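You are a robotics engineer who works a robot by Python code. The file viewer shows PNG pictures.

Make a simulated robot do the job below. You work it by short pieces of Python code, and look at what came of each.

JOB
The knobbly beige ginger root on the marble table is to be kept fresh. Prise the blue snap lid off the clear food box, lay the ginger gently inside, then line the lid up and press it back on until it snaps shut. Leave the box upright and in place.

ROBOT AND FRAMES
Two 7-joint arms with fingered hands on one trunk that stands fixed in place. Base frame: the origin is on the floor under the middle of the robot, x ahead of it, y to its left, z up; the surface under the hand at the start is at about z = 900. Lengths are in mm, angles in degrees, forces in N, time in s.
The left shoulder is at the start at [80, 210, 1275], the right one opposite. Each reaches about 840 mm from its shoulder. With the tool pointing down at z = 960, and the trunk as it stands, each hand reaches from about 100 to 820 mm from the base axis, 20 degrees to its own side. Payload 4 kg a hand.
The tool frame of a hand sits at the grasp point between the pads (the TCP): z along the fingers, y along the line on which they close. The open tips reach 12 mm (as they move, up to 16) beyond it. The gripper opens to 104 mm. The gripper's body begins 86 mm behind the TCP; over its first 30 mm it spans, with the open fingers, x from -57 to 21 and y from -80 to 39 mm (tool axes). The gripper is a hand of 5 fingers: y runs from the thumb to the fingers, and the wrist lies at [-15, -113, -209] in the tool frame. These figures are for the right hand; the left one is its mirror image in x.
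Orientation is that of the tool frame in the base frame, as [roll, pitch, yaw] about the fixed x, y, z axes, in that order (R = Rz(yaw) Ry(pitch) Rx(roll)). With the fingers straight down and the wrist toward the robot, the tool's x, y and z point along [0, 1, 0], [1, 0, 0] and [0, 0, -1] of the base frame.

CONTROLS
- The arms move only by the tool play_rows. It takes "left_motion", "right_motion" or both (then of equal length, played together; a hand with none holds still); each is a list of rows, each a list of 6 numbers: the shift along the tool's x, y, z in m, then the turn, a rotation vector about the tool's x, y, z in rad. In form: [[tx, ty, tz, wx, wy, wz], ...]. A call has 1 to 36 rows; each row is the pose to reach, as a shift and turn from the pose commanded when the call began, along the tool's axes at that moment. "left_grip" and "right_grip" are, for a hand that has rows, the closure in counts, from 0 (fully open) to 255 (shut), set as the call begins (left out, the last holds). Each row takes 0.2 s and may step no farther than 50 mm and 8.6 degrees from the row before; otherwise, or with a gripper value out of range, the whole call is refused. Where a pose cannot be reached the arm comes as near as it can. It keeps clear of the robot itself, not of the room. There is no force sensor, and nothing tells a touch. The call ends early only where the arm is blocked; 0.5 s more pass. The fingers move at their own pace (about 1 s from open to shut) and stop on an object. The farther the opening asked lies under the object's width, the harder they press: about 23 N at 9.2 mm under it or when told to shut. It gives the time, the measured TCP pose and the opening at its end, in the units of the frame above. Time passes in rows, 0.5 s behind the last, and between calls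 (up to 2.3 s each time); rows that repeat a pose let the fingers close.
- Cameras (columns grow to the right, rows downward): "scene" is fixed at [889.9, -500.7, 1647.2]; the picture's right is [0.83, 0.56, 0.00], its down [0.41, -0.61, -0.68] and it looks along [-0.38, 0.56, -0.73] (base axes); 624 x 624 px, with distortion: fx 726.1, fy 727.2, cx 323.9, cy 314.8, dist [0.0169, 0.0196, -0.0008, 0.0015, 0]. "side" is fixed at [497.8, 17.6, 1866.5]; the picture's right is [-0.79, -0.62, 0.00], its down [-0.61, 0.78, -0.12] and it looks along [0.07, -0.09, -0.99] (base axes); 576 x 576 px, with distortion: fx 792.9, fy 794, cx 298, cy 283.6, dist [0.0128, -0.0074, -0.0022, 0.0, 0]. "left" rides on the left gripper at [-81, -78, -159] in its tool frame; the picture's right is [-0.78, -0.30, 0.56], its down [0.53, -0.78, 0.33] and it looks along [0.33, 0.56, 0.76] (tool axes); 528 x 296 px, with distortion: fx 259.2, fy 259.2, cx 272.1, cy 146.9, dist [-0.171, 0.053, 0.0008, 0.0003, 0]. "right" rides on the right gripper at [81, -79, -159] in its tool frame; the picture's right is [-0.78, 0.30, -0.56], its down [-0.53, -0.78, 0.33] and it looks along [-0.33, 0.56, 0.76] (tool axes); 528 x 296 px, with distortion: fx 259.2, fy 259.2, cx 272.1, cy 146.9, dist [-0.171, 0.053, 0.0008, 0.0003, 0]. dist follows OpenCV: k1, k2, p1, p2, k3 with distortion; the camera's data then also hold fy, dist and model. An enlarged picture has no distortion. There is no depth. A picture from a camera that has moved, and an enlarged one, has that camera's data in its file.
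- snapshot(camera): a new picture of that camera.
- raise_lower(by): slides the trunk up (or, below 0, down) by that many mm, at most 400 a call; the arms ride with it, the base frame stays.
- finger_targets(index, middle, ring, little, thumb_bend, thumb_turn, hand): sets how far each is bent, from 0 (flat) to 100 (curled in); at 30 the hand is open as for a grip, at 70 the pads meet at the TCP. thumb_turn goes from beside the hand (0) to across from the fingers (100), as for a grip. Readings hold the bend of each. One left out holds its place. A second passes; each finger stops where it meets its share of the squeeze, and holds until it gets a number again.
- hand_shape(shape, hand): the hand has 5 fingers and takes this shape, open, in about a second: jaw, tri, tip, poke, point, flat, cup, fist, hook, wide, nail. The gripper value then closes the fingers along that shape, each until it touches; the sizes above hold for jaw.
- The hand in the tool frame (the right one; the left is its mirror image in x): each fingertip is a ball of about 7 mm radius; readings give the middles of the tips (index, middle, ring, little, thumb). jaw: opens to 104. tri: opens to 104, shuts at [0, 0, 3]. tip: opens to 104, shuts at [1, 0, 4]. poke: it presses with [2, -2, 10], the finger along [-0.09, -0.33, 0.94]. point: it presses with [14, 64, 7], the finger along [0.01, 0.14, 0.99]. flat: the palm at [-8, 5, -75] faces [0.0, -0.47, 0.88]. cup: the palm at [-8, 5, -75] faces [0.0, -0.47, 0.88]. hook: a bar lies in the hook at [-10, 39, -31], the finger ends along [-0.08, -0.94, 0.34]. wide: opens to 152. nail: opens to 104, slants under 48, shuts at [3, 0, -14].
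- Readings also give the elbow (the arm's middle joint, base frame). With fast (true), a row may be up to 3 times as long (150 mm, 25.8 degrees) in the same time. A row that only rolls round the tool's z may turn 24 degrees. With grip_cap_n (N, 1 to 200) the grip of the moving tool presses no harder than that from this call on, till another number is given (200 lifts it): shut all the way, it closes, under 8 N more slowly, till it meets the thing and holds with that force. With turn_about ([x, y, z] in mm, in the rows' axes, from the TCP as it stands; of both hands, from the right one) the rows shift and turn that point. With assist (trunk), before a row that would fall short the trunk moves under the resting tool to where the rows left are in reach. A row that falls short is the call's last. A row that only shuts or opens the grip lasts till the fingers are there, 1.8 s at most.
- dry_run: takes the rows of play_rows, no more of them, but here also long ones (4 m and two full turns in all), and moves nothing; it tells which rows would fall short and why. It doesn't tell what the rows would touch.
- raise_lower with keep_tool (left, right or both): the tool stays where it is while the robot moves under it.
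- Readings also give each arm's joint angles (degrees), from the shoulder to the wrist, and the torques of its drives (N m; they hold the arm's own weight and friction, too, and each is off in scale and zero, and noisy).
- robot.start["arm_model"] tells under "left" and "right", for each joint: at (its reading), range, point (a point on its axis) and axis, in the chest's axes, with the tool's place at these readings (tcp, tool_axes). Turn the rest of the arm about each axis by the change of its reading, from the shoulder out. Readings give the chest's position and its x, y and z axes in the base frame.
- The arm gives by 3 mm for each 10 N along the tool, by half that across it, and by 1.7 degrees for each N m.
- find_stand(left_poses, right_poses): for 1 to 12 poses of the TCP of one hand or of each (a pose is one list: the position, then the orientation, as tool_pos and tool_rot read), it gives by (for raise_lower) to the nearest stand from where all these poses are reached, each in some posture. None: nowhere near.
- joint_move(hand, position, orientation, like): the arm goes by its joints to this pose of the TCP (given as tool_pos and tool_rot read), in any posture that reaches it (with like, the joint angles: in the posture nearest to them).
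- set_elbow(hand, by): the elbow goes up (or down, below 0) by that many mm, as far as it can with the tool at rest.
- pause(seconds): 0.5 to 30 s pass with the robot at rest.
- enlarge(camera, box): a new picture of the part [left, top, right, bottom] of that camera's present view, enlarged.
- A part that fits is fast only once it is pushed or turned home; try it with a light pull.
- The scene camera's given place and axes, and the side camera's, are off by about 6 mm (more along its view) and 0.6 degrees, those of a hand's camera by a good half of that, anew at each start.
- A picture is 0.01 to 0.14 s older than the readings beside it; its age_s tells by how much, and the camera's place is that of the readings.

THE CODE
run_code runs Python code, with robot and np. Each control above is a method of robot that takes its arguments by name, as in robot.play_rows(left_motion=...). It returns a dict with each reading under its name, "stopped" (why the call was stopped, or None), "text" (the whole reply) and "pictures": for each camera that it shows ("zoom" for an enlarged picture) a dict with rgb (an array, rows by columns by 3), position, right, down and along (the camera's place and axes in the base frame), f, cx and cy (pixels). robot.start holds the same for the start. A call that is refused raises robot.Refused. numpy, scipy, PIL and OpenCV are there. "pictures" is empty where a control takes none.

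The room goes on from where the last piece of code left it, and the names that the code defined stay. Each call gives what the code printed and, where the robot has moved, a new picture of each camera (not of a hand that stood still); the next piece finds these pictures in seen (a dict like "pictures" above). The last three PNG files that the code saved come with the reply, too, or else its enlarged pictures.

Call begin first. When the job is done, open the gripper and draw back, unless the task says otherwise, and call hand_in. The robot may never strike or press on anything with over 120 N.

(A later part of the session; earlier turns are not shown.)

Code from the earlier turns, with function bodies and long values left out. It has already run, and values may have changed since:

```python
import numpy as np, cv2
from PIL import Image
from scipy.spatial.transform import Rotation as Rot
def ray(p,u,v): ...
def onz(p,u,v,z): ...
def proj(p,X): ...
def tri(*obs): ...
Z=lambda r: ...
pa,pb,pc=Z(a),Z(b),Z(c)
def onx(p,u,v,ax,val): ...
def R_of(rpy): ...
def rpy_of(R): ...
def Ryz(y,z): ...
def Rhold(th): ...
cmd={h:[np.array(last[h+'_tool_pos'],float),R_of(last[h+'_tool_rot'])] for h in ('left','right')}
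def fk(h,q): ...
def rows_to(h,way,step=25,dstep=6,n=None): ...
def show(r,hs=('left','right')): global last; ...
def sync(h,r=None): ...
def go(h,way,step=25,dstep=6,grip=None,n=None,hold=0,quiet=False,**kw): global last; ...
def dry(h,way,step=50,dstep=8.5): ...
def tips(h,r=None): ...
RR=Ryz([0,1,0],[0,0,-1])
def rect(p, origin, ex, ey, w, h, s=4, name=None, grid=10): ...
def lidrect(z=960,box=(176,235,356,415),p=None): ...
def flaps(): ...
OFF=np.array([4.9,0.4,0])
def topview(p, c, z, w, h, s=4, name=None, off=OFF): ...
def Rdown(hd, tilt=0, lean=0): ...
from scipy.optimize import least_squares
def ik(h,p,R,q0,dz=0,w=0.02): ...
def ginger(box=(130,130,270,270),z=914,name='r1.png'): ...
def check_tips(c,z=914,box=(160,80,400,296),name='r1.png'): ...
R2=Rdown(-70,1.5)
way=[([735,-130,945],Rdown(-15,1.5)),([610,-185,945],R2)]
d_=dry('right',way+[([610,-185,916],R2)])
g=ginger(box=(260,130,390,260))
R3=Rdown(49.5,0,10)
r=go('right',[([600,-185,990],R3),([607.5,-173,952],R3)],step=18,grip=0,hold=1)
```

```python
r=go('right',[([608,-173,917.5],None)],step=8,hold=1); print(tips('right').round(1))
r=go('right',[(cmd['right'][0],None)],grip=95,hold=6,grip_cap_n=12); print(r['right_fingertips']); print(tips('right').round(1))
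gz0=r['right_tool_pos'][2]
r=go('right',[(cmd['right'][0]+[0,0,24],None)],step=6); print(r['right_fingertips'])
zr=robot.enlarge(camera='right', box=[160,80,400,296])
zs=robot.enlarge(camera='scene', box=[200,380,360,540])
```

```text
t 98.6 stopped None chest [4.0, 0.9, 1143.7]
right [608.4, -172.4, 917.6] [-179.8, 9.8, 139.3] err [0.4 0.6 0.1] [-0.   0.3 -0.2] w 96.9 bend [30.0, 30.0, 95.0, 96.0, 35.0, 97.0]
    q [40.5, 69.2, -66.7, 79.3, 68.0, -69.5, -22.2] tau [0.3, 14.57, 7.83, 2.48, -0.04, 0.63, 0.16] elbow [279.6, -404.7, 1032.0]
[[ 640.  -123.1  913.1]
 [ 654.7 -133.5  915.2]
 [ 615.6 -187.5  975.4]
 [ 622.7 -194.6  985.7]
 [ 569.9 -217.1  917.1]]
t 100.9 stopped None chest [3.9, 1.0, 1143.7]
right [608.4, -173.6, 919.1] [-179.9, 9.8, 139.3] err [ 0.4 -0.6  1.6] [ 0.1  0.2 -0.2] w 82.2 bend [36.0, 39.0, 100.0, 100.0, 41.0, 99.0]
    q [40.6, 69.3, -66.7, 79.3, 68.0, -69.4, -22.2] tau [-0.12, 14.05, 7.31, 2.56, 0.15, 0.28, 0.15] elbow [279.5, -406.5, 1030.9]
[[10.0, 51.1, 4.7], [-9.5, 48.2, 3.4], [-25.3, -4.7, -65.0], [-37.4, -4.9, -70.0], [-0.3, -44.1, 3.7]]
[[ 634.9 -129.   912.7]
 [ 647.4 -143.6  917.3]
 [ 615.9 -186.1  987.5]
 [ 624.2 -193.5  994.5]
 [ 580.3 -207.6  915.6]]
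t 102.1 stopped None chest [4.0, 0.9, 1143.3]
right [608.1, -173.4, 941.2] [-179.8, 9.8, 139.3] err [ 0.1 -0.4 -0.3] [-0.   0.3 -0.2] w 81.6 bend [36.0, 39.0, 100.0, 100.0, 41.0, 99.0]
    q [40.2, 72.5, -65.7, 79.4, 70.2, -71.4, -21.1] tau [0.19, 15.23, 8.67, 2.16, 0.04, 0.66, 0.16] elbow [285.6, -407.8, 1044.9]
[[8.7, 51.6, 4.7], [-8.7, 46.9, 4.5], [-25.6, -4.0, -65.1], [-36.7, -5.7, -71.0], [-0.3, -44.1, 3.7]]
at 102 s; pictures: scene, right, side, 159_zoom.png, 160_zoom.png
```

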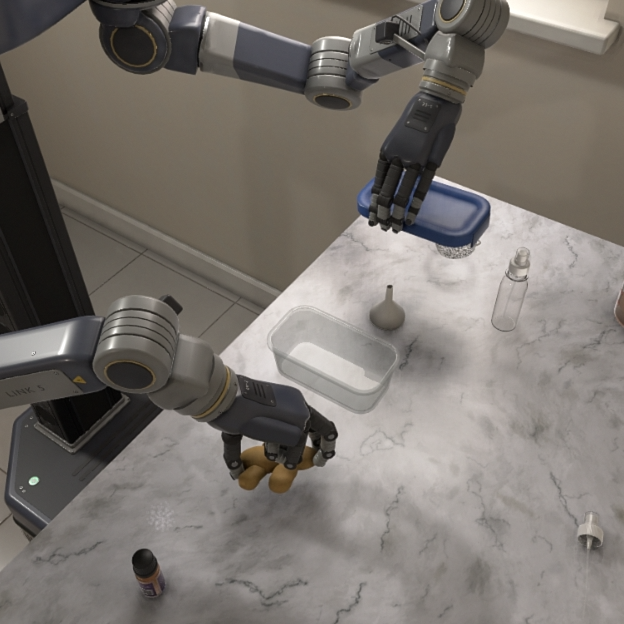

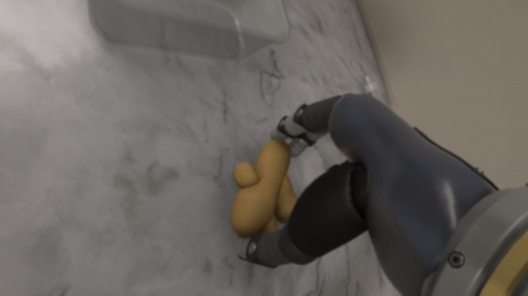

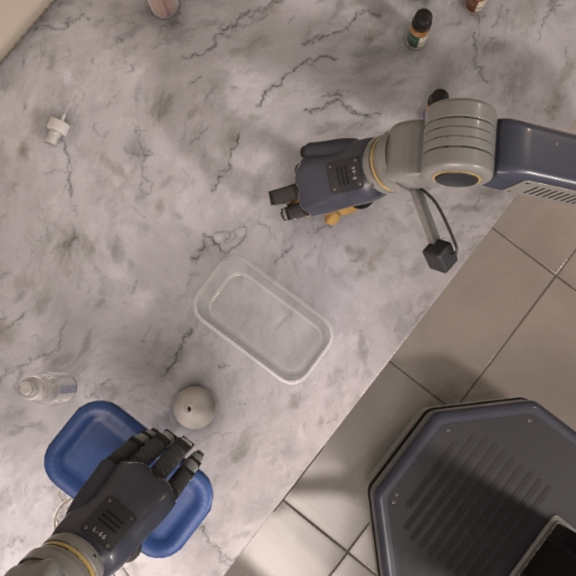

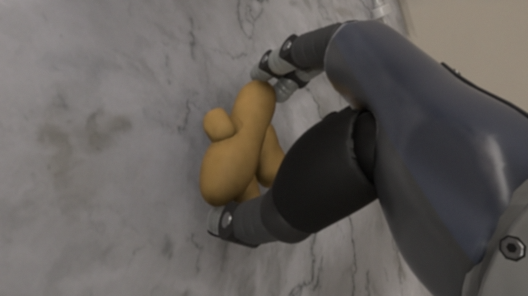

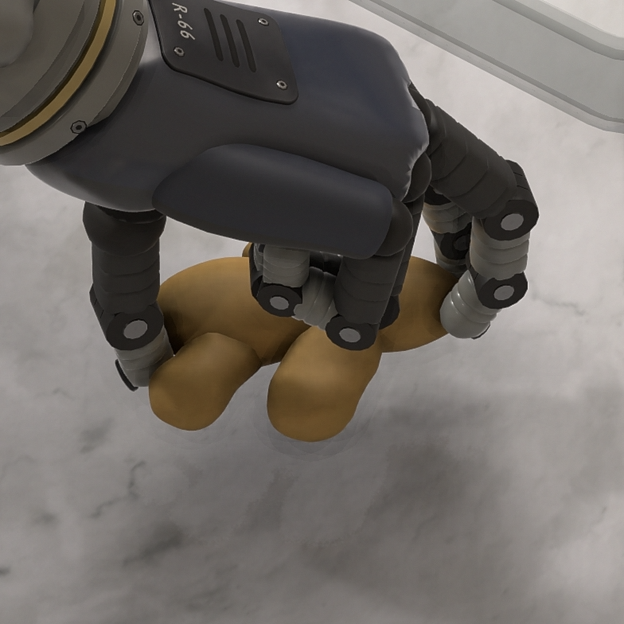

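```python
r=go('right',[([608,-173,1000],None)],step=10,quiet=True)
r=robot.raise_lower(by=100,keep_tool='both'); show(r); sync('left'); sync('right')
r=go('left',[([540,225,1040],None)],step=10); print(r['left_fingertips'])
R4=Rdown(1,0,10)
way=[([571,-11,1000],R4)]
d_=dry('right',way+[([571,-11,921],R4)])
if 'every row' in d_['text']:
    r=go('right',way,step=15,dstep=5); print(r['right_fingertips'])
    zr=robot.enlarge(camera='right', box=[100,60,400,296])
    zs=robot.enlarge(camera='scene', box=[250,240,430,420])
    zb=robot.enlarge(camera='side', box=[176,235,356,415])
```

```text
t 105.8 stopped None chest [3.7, -0.5, 1243.3]
left [541.8, 200.6, 1037.4] [-179.7, -0.1, -0.2] err [ 0.8 -1.9 -1.1] [ 0.1 -0.1  0. ] w 92.9 bend [33.0, 33.0, 34.0, 30.0, 43.0, 98.0]
    q [35.2, 66.5, -45.6, 65.3, 83.5, -103.5, -67.2] tau [-0.6, 13.33, 2.57, 2.05, 1.07, 0.28, 0.15] elbow [291.4, 379.4, 1113.2]
right [609.1, -175.0, 998.1] [-179.8, 9.7, 139.2] err [ 1.1 -2.  -1.9] [ 0.   0.4 -0.3] w 81.9 bend [35.0, 39.0, 100.0, 100.0, 41.0, 99.0]
    q [41.2, 67.9, -68.8, 78.8, 67.6, -67.1, -22.9] tau [0.07, 15.81, 8.48, 3.12, 0.11, 0.58, 0.24] elbow [273.6, -403.4, 1123.4]
t 106.7 stopped None chest [3.7, -0.3, 1243.3]
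left [540.0, 226.7, 1040.8] [-179.8, -0.1, -0.2] err [0.  1.7 0.8] [-0.1  0.  -0. ] w 92.9 bend [33.0, 33.0, 34.0, 30.0, 43.0, 98.0]
    q [37.2, 67.1, -44.8, 64.1, 83.7, -105.5, -69.8] tau [-1.24, 13.13, 2.22, 2.12, 0.99, 0.3, 0.07] elbow [288.1, 385.7, 1116.6]
[[-5.6, 57.0, 2.3], [10.4, 54.9, 5.1], [27.9, 55.3, 1.6], [42.9, 58.8, -21.3], [0.3, -52.6, 2.9]]
8 every row is in reach
right fingertips at the last pose, as now bent (base frame): [[621.0, -1.0, 916.0], [618.0, -19.0, 920.0], [567.0, -23.0, 991.0], [566.0, -34.0, 999.0], [526.0, -12.0, 919.0]]
t 109.7 stopped None chest [4.0, 1.7, 1243.9]
right [571.3, -10.0, 1002.1] [179.9, 10.5, 91.0] err [0.3 1.  2.1] [-0.5 -0.1  0. ] w 81.9 bend [35.0, 39.0, 100.0, 100.0, 41.0, 99.0]
    q [7.2, 70.4, -72.3, 79.8, 29.1, -93.6, 56.9] tau [0.49, 16.19, 7.43, 2.07, -1.13, 0.19, 0.19] elbow [355.3, -265.2, 1136.4]
[[8.7, 51.6, 4.7], [-8.7, 46.9, 4.5], [-25.6, -4.0, -65.1], [-36.7, -5.7, -71.0], [-0.3, -44.1, 3.7]]
at 110 s; pictures: scene, right, left, side, 167_zoom.png, 168_zoom.png, 169_zoom.png
```

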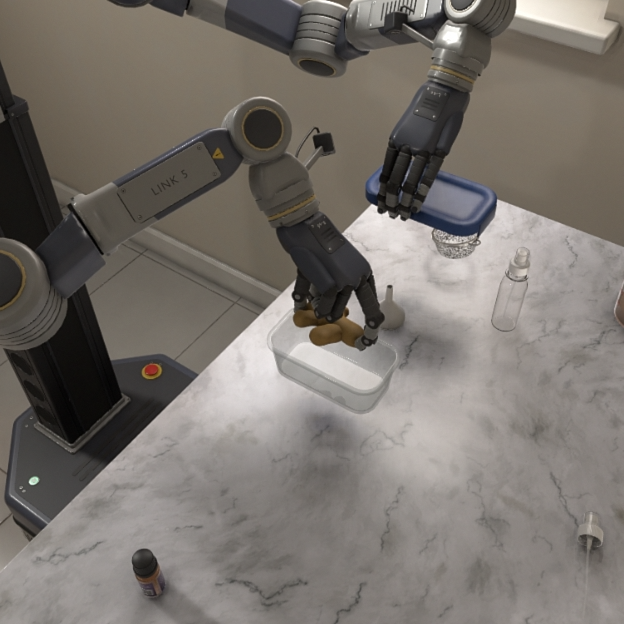

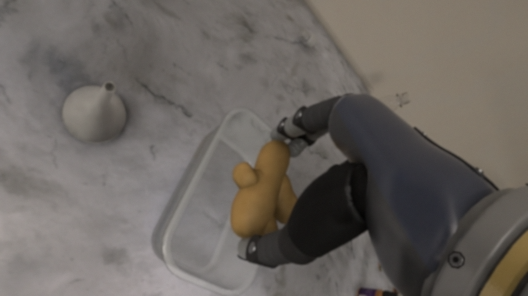

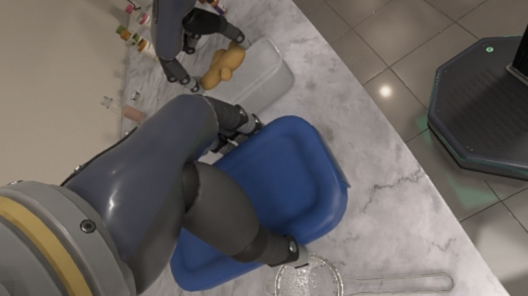

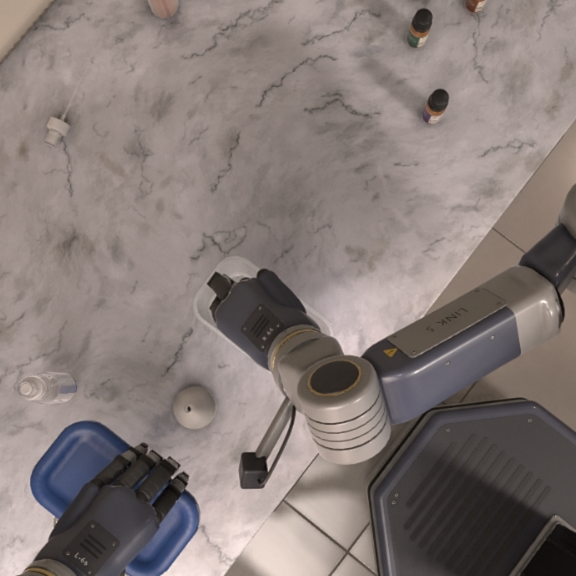

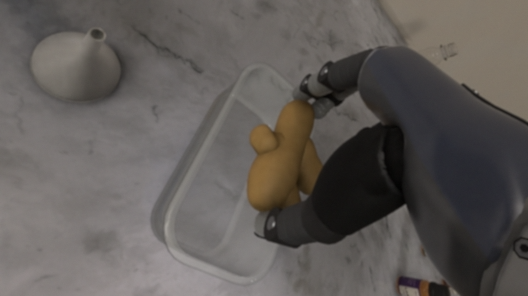

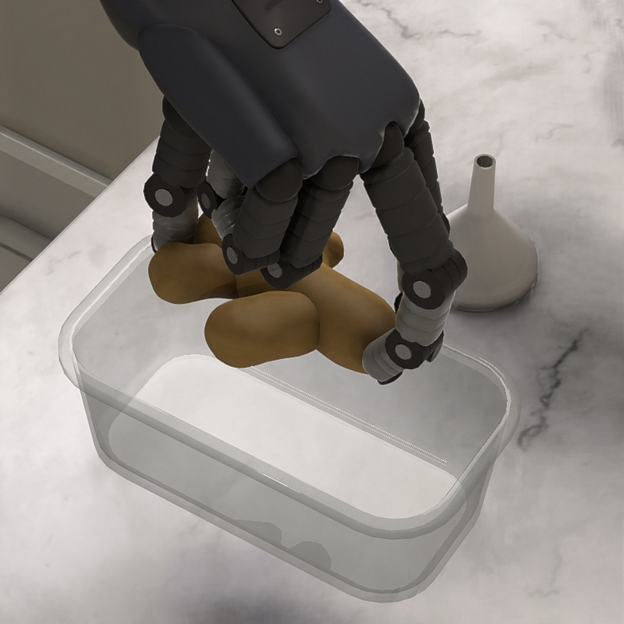

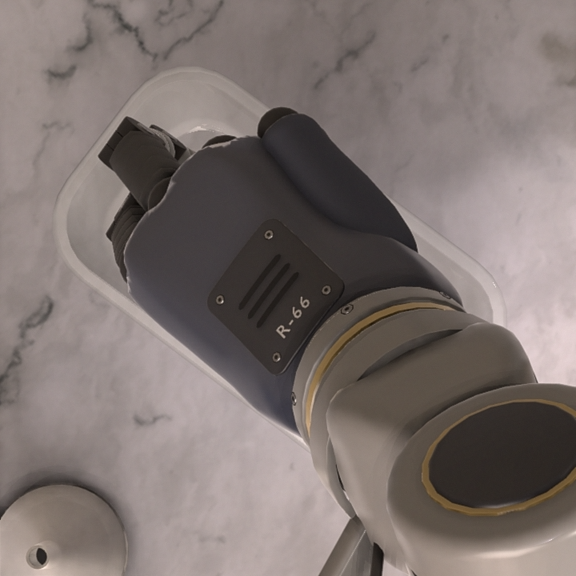

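```python
Gx=g[1][:,:2]-np.array([608.4,-173.6]); hd=np.radians(49.3)
print('lateral',(Gx@[-np.sin(hd),np.cos(hd)]).min(),(Gx@[-np.sin(hd),np.cos(hd)]).max())
r=go('right',[([571,-12,960],None)],step=8,hold=1)
zl=robot.enlarge(camera='left', box=[150,0,330,150])
zr=robot.enlarge(camera='right', box=[130,80,400,296])
zs=robot.enlarge(camera='scene', box=[255,270,415,430])
```

```text
lateral -33.43309068557708 33.73531051404391
t 111.3 stopped None chest [2.8, 1.1, 1244.8]
right [570.9, -10.4, 960.8] [179.9, 10.5, 91.1] err [-0.1  1.6  0.8] [-0.5 -0.1  0.1] w 81.9 bend [35.0, 39.0, 100.0, 100.0, 41.0, 99.0]
    q [8.0, 66.1, -75.7, 78.6, 26.0, -89.0, 58.7] tau [0.11, 15.12, 7.14, 3.14, -1.31, 0.13, 0.23] elbow [347.6, -267.0, 1117.6]
at 111 s; pictures: scene, right, side, 172_zoom.png, 173_zoom.png, 174_zoom.png
```

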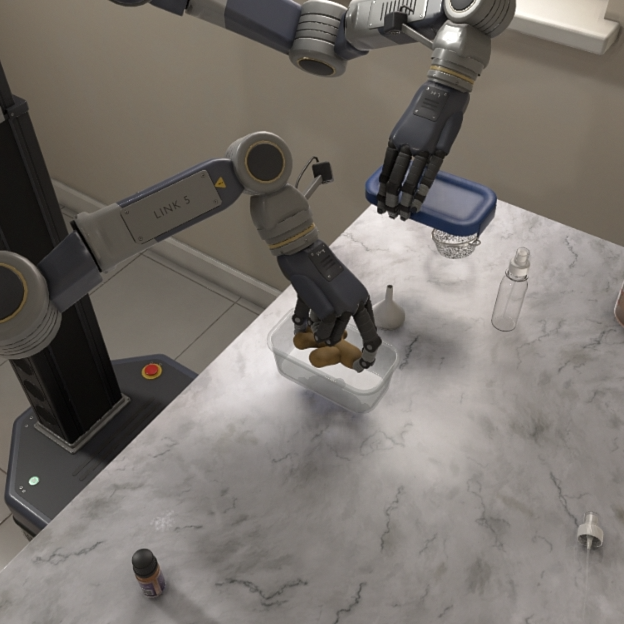

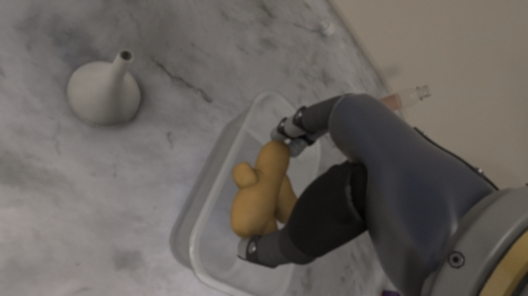

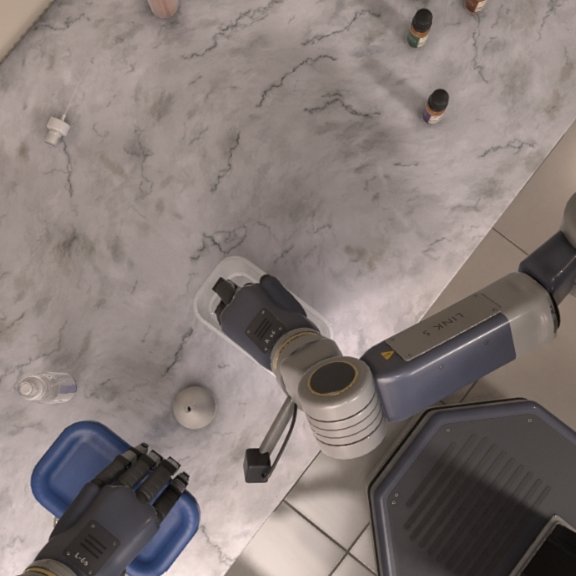

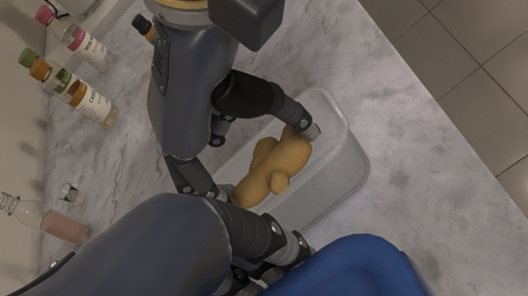

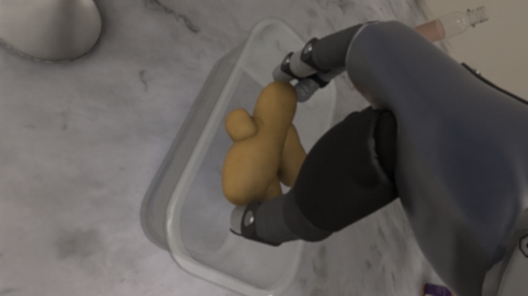

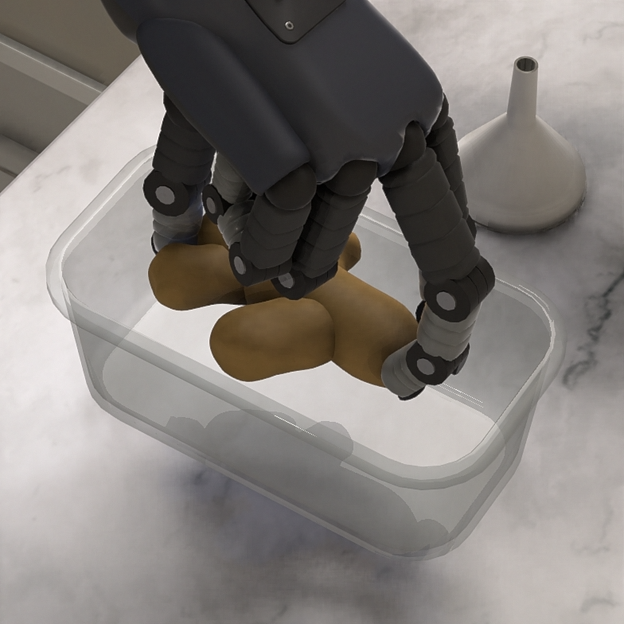

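```python
r=go('right',[([571,-12.5,935],None)],step=5,hold=1)
zs=robot.enlarge(camera='scene', box=[255,270,415,430])
r=go('right',[([571,-12.5,921.5],None)],step=2.5,hold=1); print(r['right_fingertips'],gz0)
zr=robot.enlarge(camera='right', box=[130,80,400,296])
zs=robot.enlarge(camera='scene', box=[255,270,415,430])
```

```text
t 112.9 stopped None chest [2.7, 1.0, 1244.8]
right [570.4, -11.7, 934.3] [179.9, 10.5, 91.1] err [-0.6  0.8 -0.7] [-0.5 -0.1  0.1] w 81.9 bend [35.0, 39.0, 100.0, 100.0, 41.0, 99.0]
    q [8.2, 63.5, -77.1, 77.3, 23.7, -86.3, 59.5] tau [-0.01, 14.86, 6.96, 3.83, -1.33, 0.05, 0.2] elbow [343.9, -269.2, 1106.0]
t 114.5 stopped None chest [2.7, 1.1, 1244.8]
right [570.1, -11.9, 923.3] [179.9, 10.5, 91.1] err [-0.9  0.6  1.8] [-0.5 -0.1  0.1] w 81.9 bend [35.0, 39.0, 100.0, 100.0, 41.0, 99.0]
    q [8.2, 62.1, -77.7, 76.6, 22.6, -85.1, 59.9] tau [0.43, 15.03, 7.0, 3.01, -1.37, 0.17, 0.17] elbow [341.2, -269.6, 1101.7]
[[8.7, 51.6, 4.7], [-8.7, 46.9, 4.5], [-25.6, -4.0, -65.1], [-36.7, -5.7, -71.0], [-0.3, -44.1, 3.7]] 919.1
at 115 s; pictures: scene, right, side, 177_zoom.png, 179_zoom.png, 180_zoom.png
```

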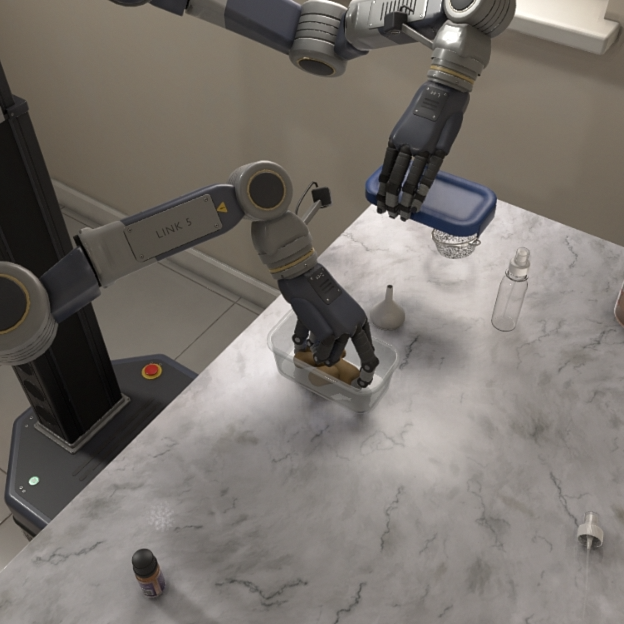

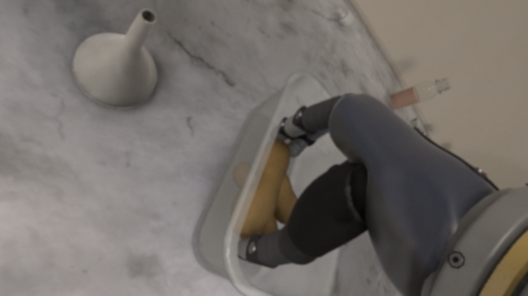

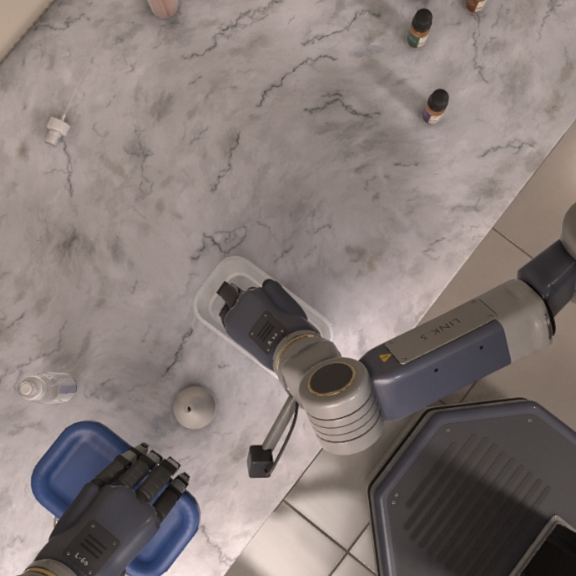

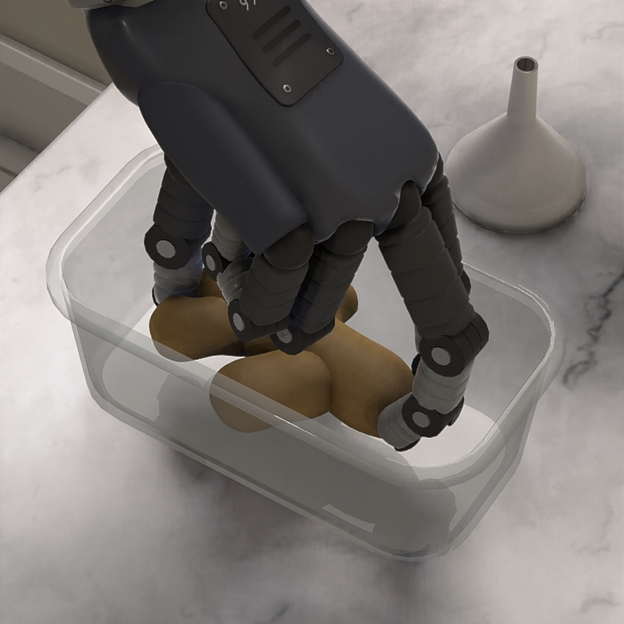

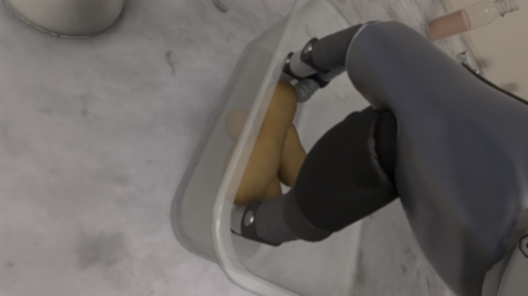

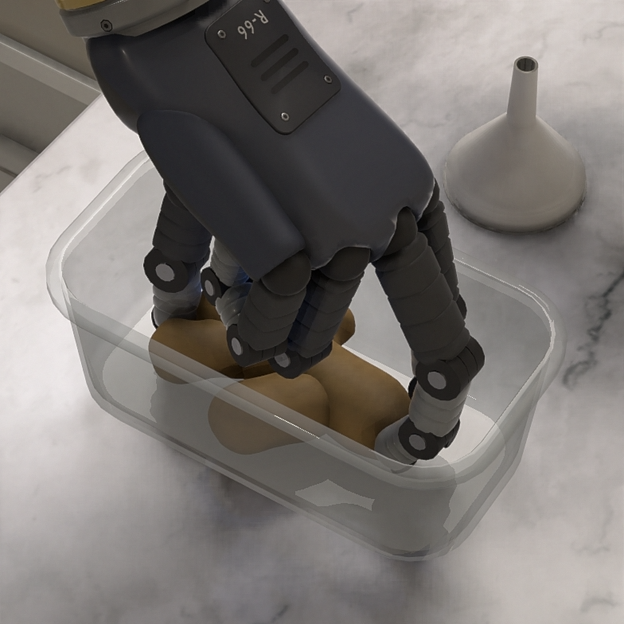

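```python
r=go('right',[([571.5,-12.5,919],None)],step=1.5,hold=1); print(r['right_fingertips'])
r=go('right',[(cmd['right'][0],None)],grip=22,hold=4); print(r['right_fingertips'])
zs=robot.enlarge(camera='scene', box=[255,270,415,430])
r=go('right',[(cmd['right'][0]+[0,0,20],None)],step=4,quiet=True)
r=go('right',[(cmd['right'][0]+[0,0,60],None)],step=10)
zs=robot.enlarge(camera='scene', box=[255,270,415,430])
```

```text
t 115.2 stopped None chest [3.8, 2.0, 1245.7]
right [570.7, -11.3, 924.0] [179.8, 10.1, 91.1] err [-0.8  1.2  5. ] [-0.1 -0.2  0.1] w 81.9 bend [35.0, 39.0, 100.0, 100.0, 41.0, 99.0]
    q [8.4, 61.9, -77.7, 76.5, 22.5, -84.5, 59.9] tau [0.67, 13.26, 6.12, 2.47, -0.73, -0.04, 0.12] elbow [338.8, -267.3, 1101.9]
[[8.7, 51.6, 4.7], [-8.7, 46.9, 4.5], [-25.6, -4.0, -65.1], [-36.7, -5.7, -71.0], [-0.3, -44.1, 3.7]]
t 117.1 stopped None chest [4.7, 0.4, 1245.6]
right [570.6, -10.4, 920.4] [-179.9, 10.1, 91.1] err [-0.9  2.1  1.4] [-0.1  0.1  0.1] w 96.8 bend [33.0, 33.0, 95.0, 96.0, 33.0, 97.0]
    q [8.5, 61.8, -77.7, 76.3, 22.6, -84.4, 59.8] tau [0.28, 15.0, 7.07, 2.9, -1.11, 0.05, 0.11] elbow [338.8, -267.3, 1101.9]
[[8.2, 53.7, 4.2], [-9.3, 54.5, 4.3], [-24.7, -7.6, -55.1], [-36.4, -7.8, -62.1], [-0.5, -56.0, 2.9]]
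t 120.6 stopped None chest [4.1, 1.4, 1244.6]
right [570.7, -12.0, 1000.4] [-179.9, 10.1, 91.1] err [-0.8  0.5  1.4] [-0.1  0.1  0.1] w 96.8 bend [33.0, 33.0, 95.0, 96.0, 33.0, 97.0]
    q [7.9, 70.1, -72.4, 80.3, 29.4, -93.2, 56.8] tau [0.41, 15.28, 7.04, 2.58, -1.28, 0.12, 0.1] elbow [355.1, -263.7, 1135.7]
at 121 s; pictures: scene, right, left, side, 184_zoom.png, 187_zoom.png
```

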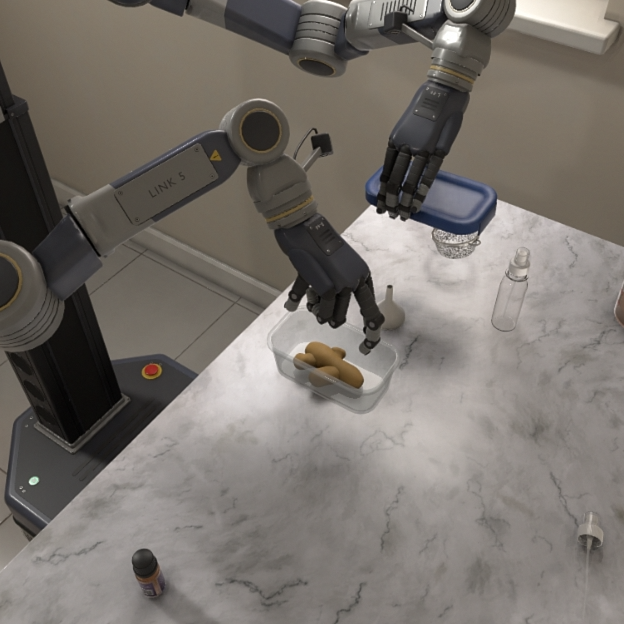

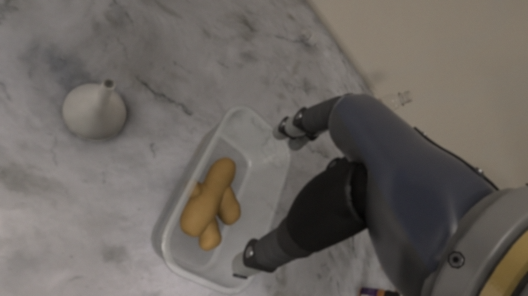

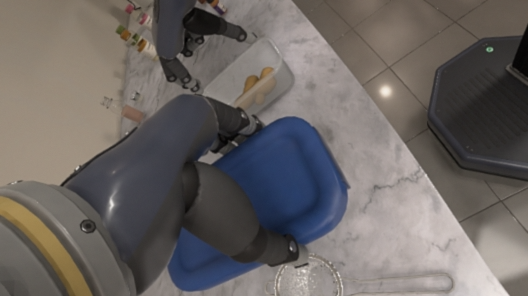

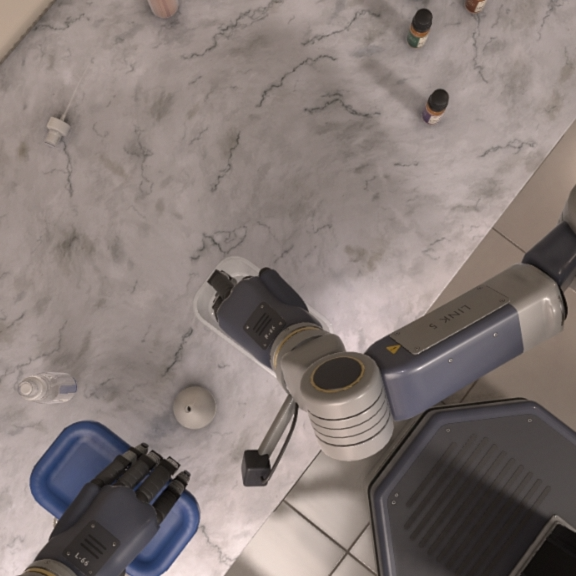

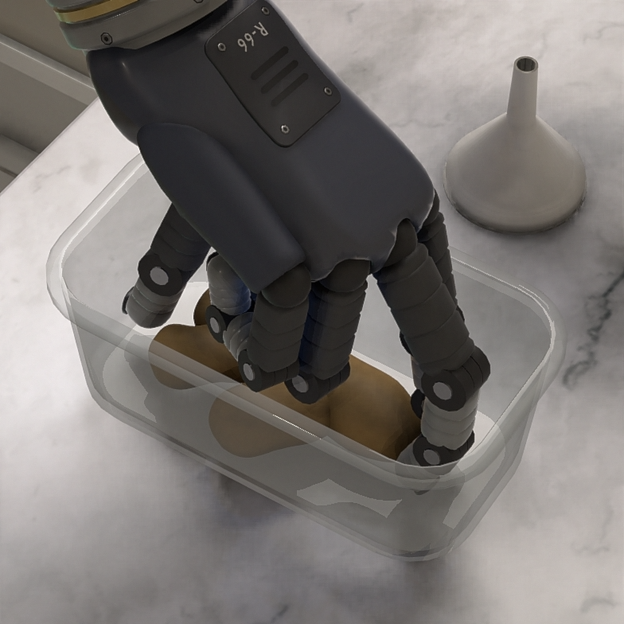

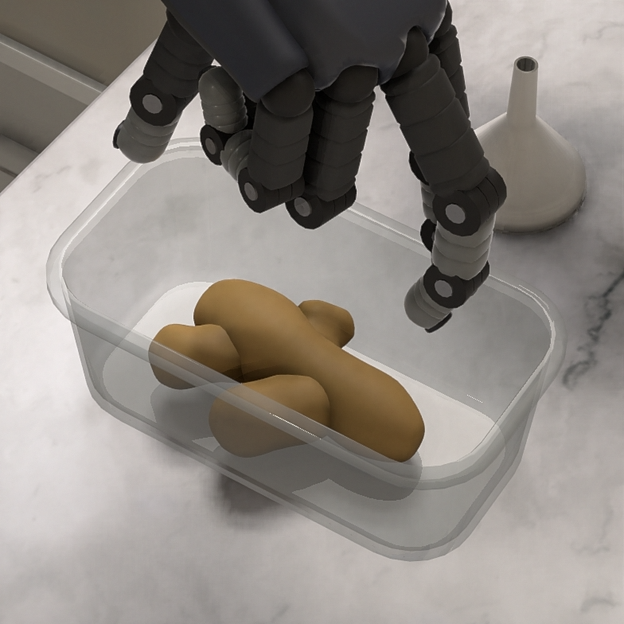

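```python
sync('right')
way=[([520,-120,1050],RR),([430,-90,1040],Rhold(20)),([410,-50,965],Rhold(15))]
d_=dry('right',way)
if 'every row' in d_['text']:
    r=go('right',way,step=25,dstep=7)
zb=robot.enlarge(camera='side', box=[176,235,356,415]); zs=robot.enlarge(camera='scene', box=[255,285,415,425])
pBox=Z(zb); pBoxS=Z(zs)
def rrect(L,W,r,n=10,ns=12):
    P=[];N=[]
    cs=[(L/2-r,W/2-r),(-L/2+r,W/2-r),(-L/2+r,-W/2+r),(L/2-r,-W/2+r)]
    for k,c in enumerate(cs):
        for a in np.linspace(k*90,k*90+90,n):
            nn=np.array([np.cos(np.radians(a)),np.sin(np.radians(a))]); P.append(np.array(c)+r*nn); N.append(nn)
        c2=np.array(cs[(k+1)%4])
        for t in np.linspace(0,1,ns+2)[1:-1]:
            P.append(np.array(c)*(1-t)+c2*t+r*nn); N.append(nn)
    return np.array(P),np.array(N)
q=dict(pBox); q['position']=pBox['position']+OFF
im=rect(q,[575+95,-10+65,961],[0,-1,0],[-1,0,0],130,190,s=5,grid=0)
g_=im.astype(float).mean(2); lo,hi=np.percentile(g_[100:800,100:550],[15,99]); im=np.clip((im-lo+30)/(hi-lo+30)*255,0,255).astype(np.uint8)
Image.fromarray(im).save('r1.png')
```

```text
22 every row is in reach
right fingertips at the last pose, as now bent (base frame): [[412.0, 5.0, 956.0], [416.0, 6.0, 972.0], [363.0, -56.0, 1003.0], [360.0, -58.0, 1016.0], [413.0, -105.0, 964.0]]
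t 128.0 stopped None chest [0.5, 1.7, 1245.1]
right [410.5, -50.1, 964.6] [-179.4, 75.3, -179.5] err [ 0.5 -0.1 -0.4] [-0.2 -0.3 -0.1] w 96.8 bend [33.0, 33.0, 95.0, 96.0, 33.0, 97.0]
    q [22.4, -33.1, -24.5, 122.5, 57.1, -41.8, -154.9] tau [0.07, -0.92, -0.83, 7.15, 0.87, 0.07, 0.22] elbow [-87.7, -147.6, 1005.4]
at 128 s; pictures: scene, right, side, r1.png
```

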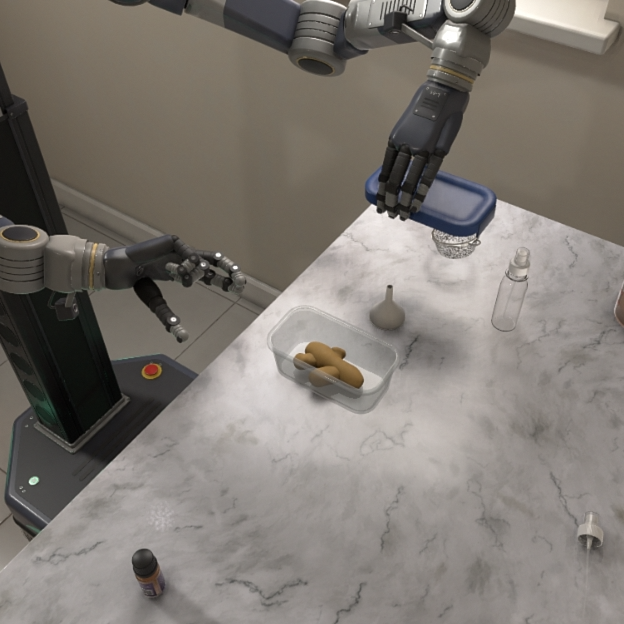

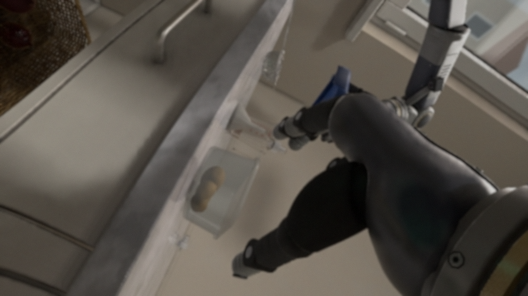

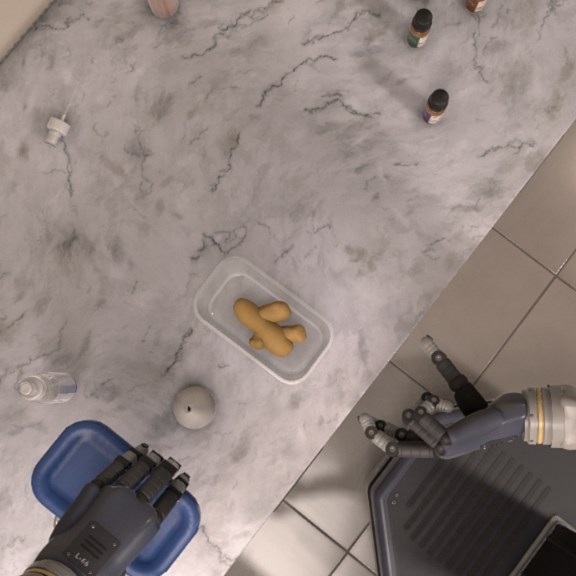

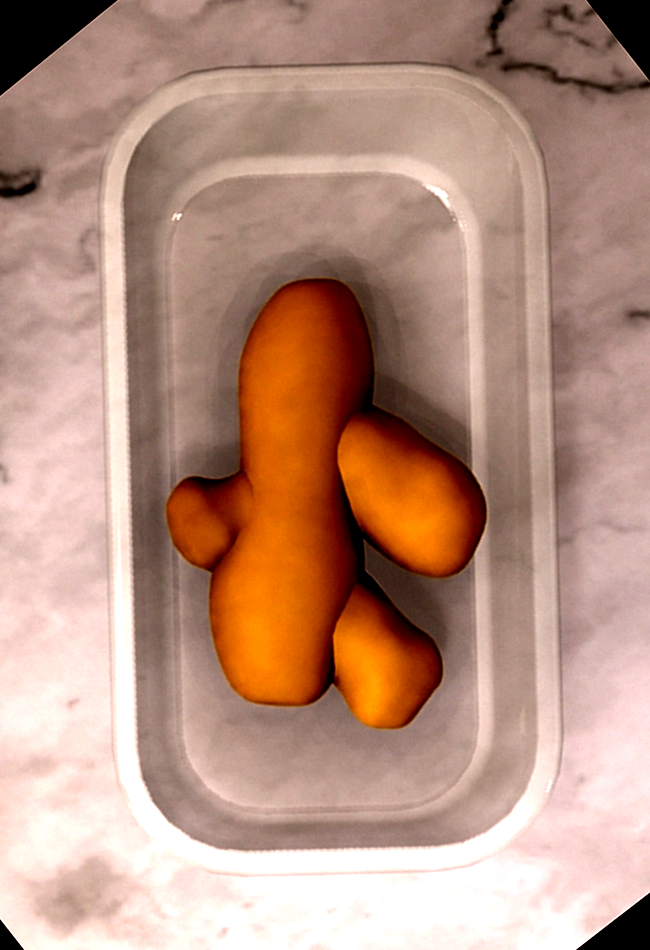

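```python
def lid_model(L=167.6,W=97.6,r=27,zb=-10.5):
    # lid frame: z=0 at world 961 when seated
    B=[]
    for off,z in ((0,zb),(0,1),(1.2,4.3),(3.6,6.6),(7,7.5)):
        P,_=rrect(L-2*off,W-2*off,r-off,n=7,ns=0); B.append(np.c_[P,np.full(len(P),z)])
    F=[np.array([[s*x,y,z] for x in (83,85.2) for y in (-24.6,24.6) for z in (-18.2,1.6)]) for s in (1,-1)]
    return [np.vstack(B)]+F
def lid_edges(p,thr=0.12,dark=75):
    im=cv2.GaussianBlur(p['rgb'].astype(np.float32),(0,0),0.8)
    s=(im[...,2]-im[...,0])/(im[...,2]+im[...,0]+1)
    m=((s>thr)&(im[...,2]-im[...,0]>14)).astype(np.uint8)
    m=cv2.morphologyEx(m,cv2.MORPH_OPEN,np.ones((5,5),np.uint8))
    cs,_=cv2.findContours(m,cv2.RETR_EXTERNAL,cv2.CHAIN_APPROX_NONE); out=[]
    H,W=m.shape
    for c in cs:
        if cv2.contourArea(c)<800: continue
        c=c[:,0].astype(float); n=len(c)
        for i in range(0,n,4):
            t=c[(i+4)%n]-c[i-4]; t/=np.linalg.norm(t)+1e-9; nn=np.array([-t[1],t[0]])
            o=c[i]+nn*6
            if not(3<o[0]<W-4 and 3<o[1]<H-4): continue
            if m[int(o[1]),int(o[0])]: nn=-nn; o=c[i]+nn*6
            if not(3<o[0]<W-4 and 3<o[1]<H-4): continue
            if im[int(o[1]),int(o[0])].mean()<dark: continue
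            ts=np.linspace(-5,5,41); pts=c[i]+ts[:,None]*nn
            v=cv2.remap(im[...,0].copy(),pts[:,0].astype(np.float32)[None],pts[:,1].astype(np.float32)[None],cv2.INTER_LINEAR)[0]
            gr=np.gradient(v); k=np.argmax(np.convolve(gr,np.ones(5),'same'))
            if gr[k]<1: continue
            out.append(pts[k])
    return np.array(out)
def sdist(poly,E):
    A=poly;B=np.roll(poly,-1,0);D=B-A;Ln=np.linalg.norm(D,axis=1)+1e-9
    t=np.clip(((E[:,None]-A)*D).sum(2)/Ln**2,0,1); d=np.linalg.norm(E[:,None]-(A+t[...,None]*D),axis=2).min(1)
    cr=D[None,:,0]*(E[:,None,1]-A[None,:,1])-D[None,:,1]*(E[:,None,0]-A[None,:,0])
    ins=(cr>=0).all(1)|(cr<=0).all(1)
    return np.where(ins,-d,d)
from scipy.spatial import ConvexHull
def polys(p,x,model,off):
    R=R_of(x[3:6]); out=[]
    for Pm in model:
        uv=proj(p,Pm@R.T+x[:3]-off); out.append(uv[ConvexHull(uv).vertices])
    return out
def resid(p,E,x,model,off):
    sc=((x[:3]-p['position'])@p['along'])/p['f']
    return np.min([sdist(pl,E) for pl in polys(p,x,model,off)],0)*sc
Ea,Eb=lid_edges(pa),lid_edges(pb)
x0=np.array([570.3,-9.1,961,0,0,0.])
def f(v):
    mdl=lid_model(*v[:4]); x=x0.copy(); x[:2]=v[4:6]; x[5]=v[6]
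    return np.r_[resid(pb,Eb,x,mdl,OFF),resid(pa,Ea,x,mdl,OFF+pa['right']*v[7]+pa['down']*v[8])]
s=least_squares(f,[167.6,97.6,27,-10.5,570.3,-9.1,0,0,0],loss='soft_l1',f_scale=0.3,diff_step=None,x_scale=1)
print(s.x.round(2),np.median(np.abs(s.fun)),len(Ea),len(Eb))
MDL=lid_model(*s.x[:4]); OFFS=OFF+pa['right']*s.x[7]+pa['down']*s.x[8]; print(OFFS)
sync('left')
r=go('left',[([543,100,1045],None),([543,-9,1005],Rot.from_euler('z',1,degrees=True).as_matrix()@cmd['left'][1])],step=15,hold=1)
def fit_lid(xi,name='r1.png',fix=None):
    ps=Z(robot.enlarge(camera='scene', box=[250,250,430,430])); pt=Z(robot.enlarge(camera='side', box=[170,230,360,420]))
    Es,Et=lid_edges(ps),lid_edges(pt)
    fn=lambda x:np.r_[resid(pt,Et,x,MDL,OFF),resid(ps,Es,x,MDL,OFFS)]
    s=least_squares(fn,np.array(xi,float),loss='soft_l1',f_scale=0.5)
    s=least_squares(fn,s.x,loss='cauchy',f_scale=0.25)
    print('lid pose',s.x.round(2),'med',np.median(np.abs(s.fun)).round(2),len(Es),len(Et))
    ims=[]
    for p,E,off in ((ps,Es,OFFS),(pt,Et,OFF)):
        im=p['rgb'].copy()
        for pl in polys(p,s.x,MDL,off): cv2.polylines(im,[np.round(pl*8).astype(np.int32)],True,(255,255,0),1,cv2.LINE_AA,3)
        for e_ in E: cv2.circle(im,(int(e_[0]),int(e_[1])),1,(255,0,0),-1)
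        ims.append(cv2.resize(im,(624,624)))
    Image.fromarray(np.hstack(ims)).save(name)
    return s.x
xl=fit_lid([577,-10,1005,0,0,1])
```

```text
[ 1.7060e+02  9.7960e+01  3.0040e+01 -1.1160e+01  5.7047e+02 -9.2200e+00
  5.0000e-02  2.7300e+00  8.3000e-01] 0.08713266435161177 271 281
[ 7.50030599  1.44279055 -0.56352737]
t 132.0 stopped None chest [3.8, -0.4, 1245.5]
left [542.5, -9.7, 1005.9] [179.9, 0.0, 0.8] err [-0.5 -0.7  0.9] [-0.3  0.1 -0. ] w 94.5 bend [30.0, 34.0, 35.0, 30.0, 42.0, 97.0]
    q [11.5, 64.0, -49.6, 64.5, 75.8, -86.1, -49.6] tau [-0.03, 12.1, 2.86, 3.07, 0.88, 0.77, 0.05] elbow [333.8, 277.0, 1105.0]
lid pose [ 577.64   -8.07 1011.19    1.52   -7.6     1.62] med 0.13 235 239
at 132 s; pictures: scene, left, side, r1.png
```

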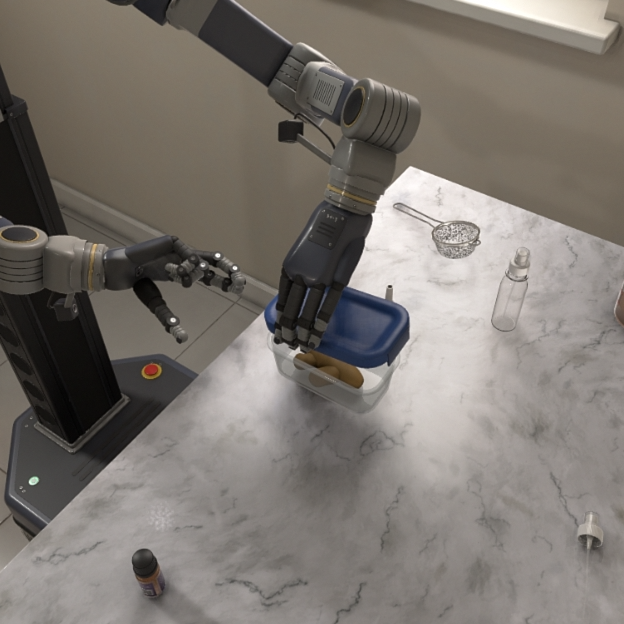

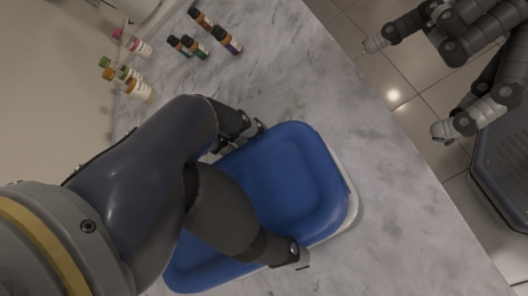

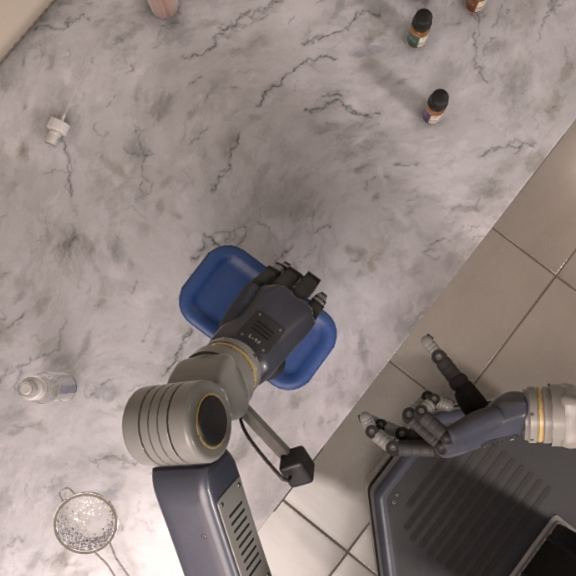

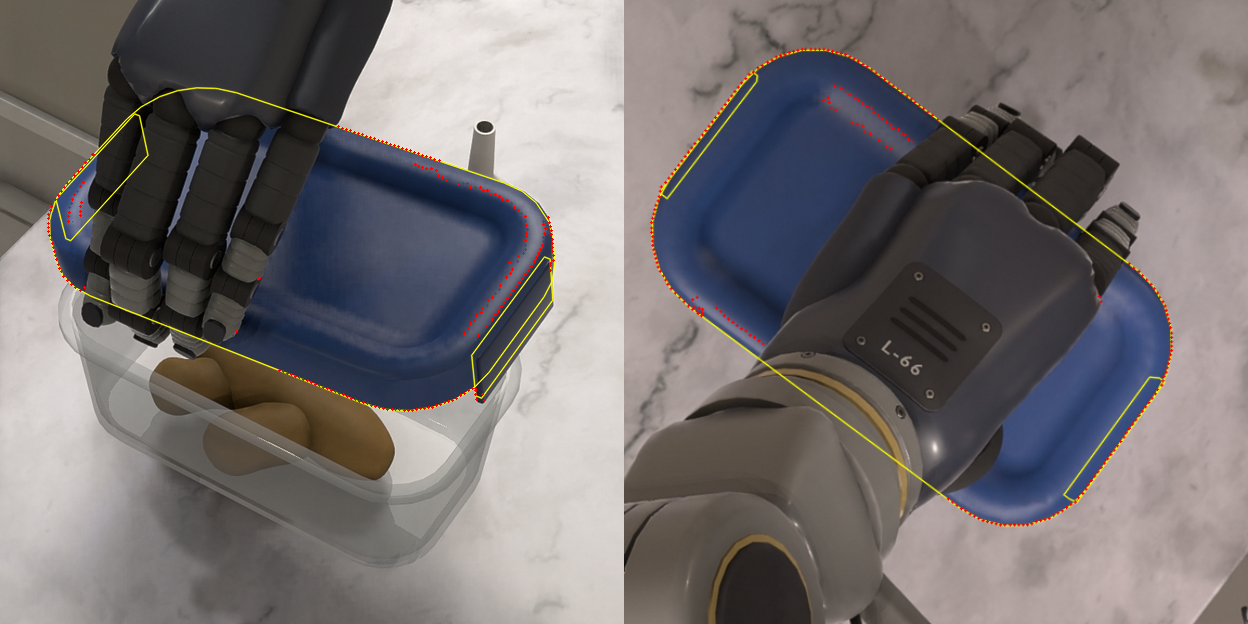

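```python
BOX=np.array([576.2,-11.4,961,0,0,1.57])
def lid_to(xl,dz,step=4,dstep=2,**kw):
    Rl=R_of(xl[3:6]); Rt=R_of(BOX[3:6]); dR=Rt@Rl.T
    p,R=cmd['left']
    pn=BOX[:3]+[0,0,dz]+dR@(p-xl[:3])
    return go('left',[(pn,dR@R)],step=step,dstep=dstep,hold=1,**kw)
r=lid_to(xl,26); print(r['left_fingertips'])
xl=fit_lid(BOX+[0,0,26,0,0,0])
zr=robot.enlarge(camera='right', box=[170,110,330,270])
rect(Z(zr),[492,60,1010],[0,-1,0],[0,0,-1],140,120,s=6,name='r2.png');
```

```text
t 133.2 stopped None chest [4.0, -0.5, 1245.5]
left [541.3, -14.4, 986.1] [178.5, 7.6, 0.7] err [ 0.3 -2.   0.7] [-0.1  0.1  0.2] w 94.5 bend [30.0, 34.0, 35.0, 30.0, 42.0, 97.0]
    q [8.6, 64.0, -48.0, 55.5, 79.4, -87.8, -52.0] tau [-0.95, 13.35, 2.66, 3.0, 1.04, 0.42, 0.11] elbow [338.3, 265.7, 1100.9]
[[-6.1, 56.9, 2.7], [11.7, 53.2, 4.6], [27.5, 53.5, 1.4], [42.9, 58.8, -21.3], [0.1, -53.8, 1.5]]
lid pose [574.18  -9.39 989.48 -18.52  -8.82   1.32] med 1.55 362 188
at 133 s; pictures: scene, left, side, r1.png, r2.png
```

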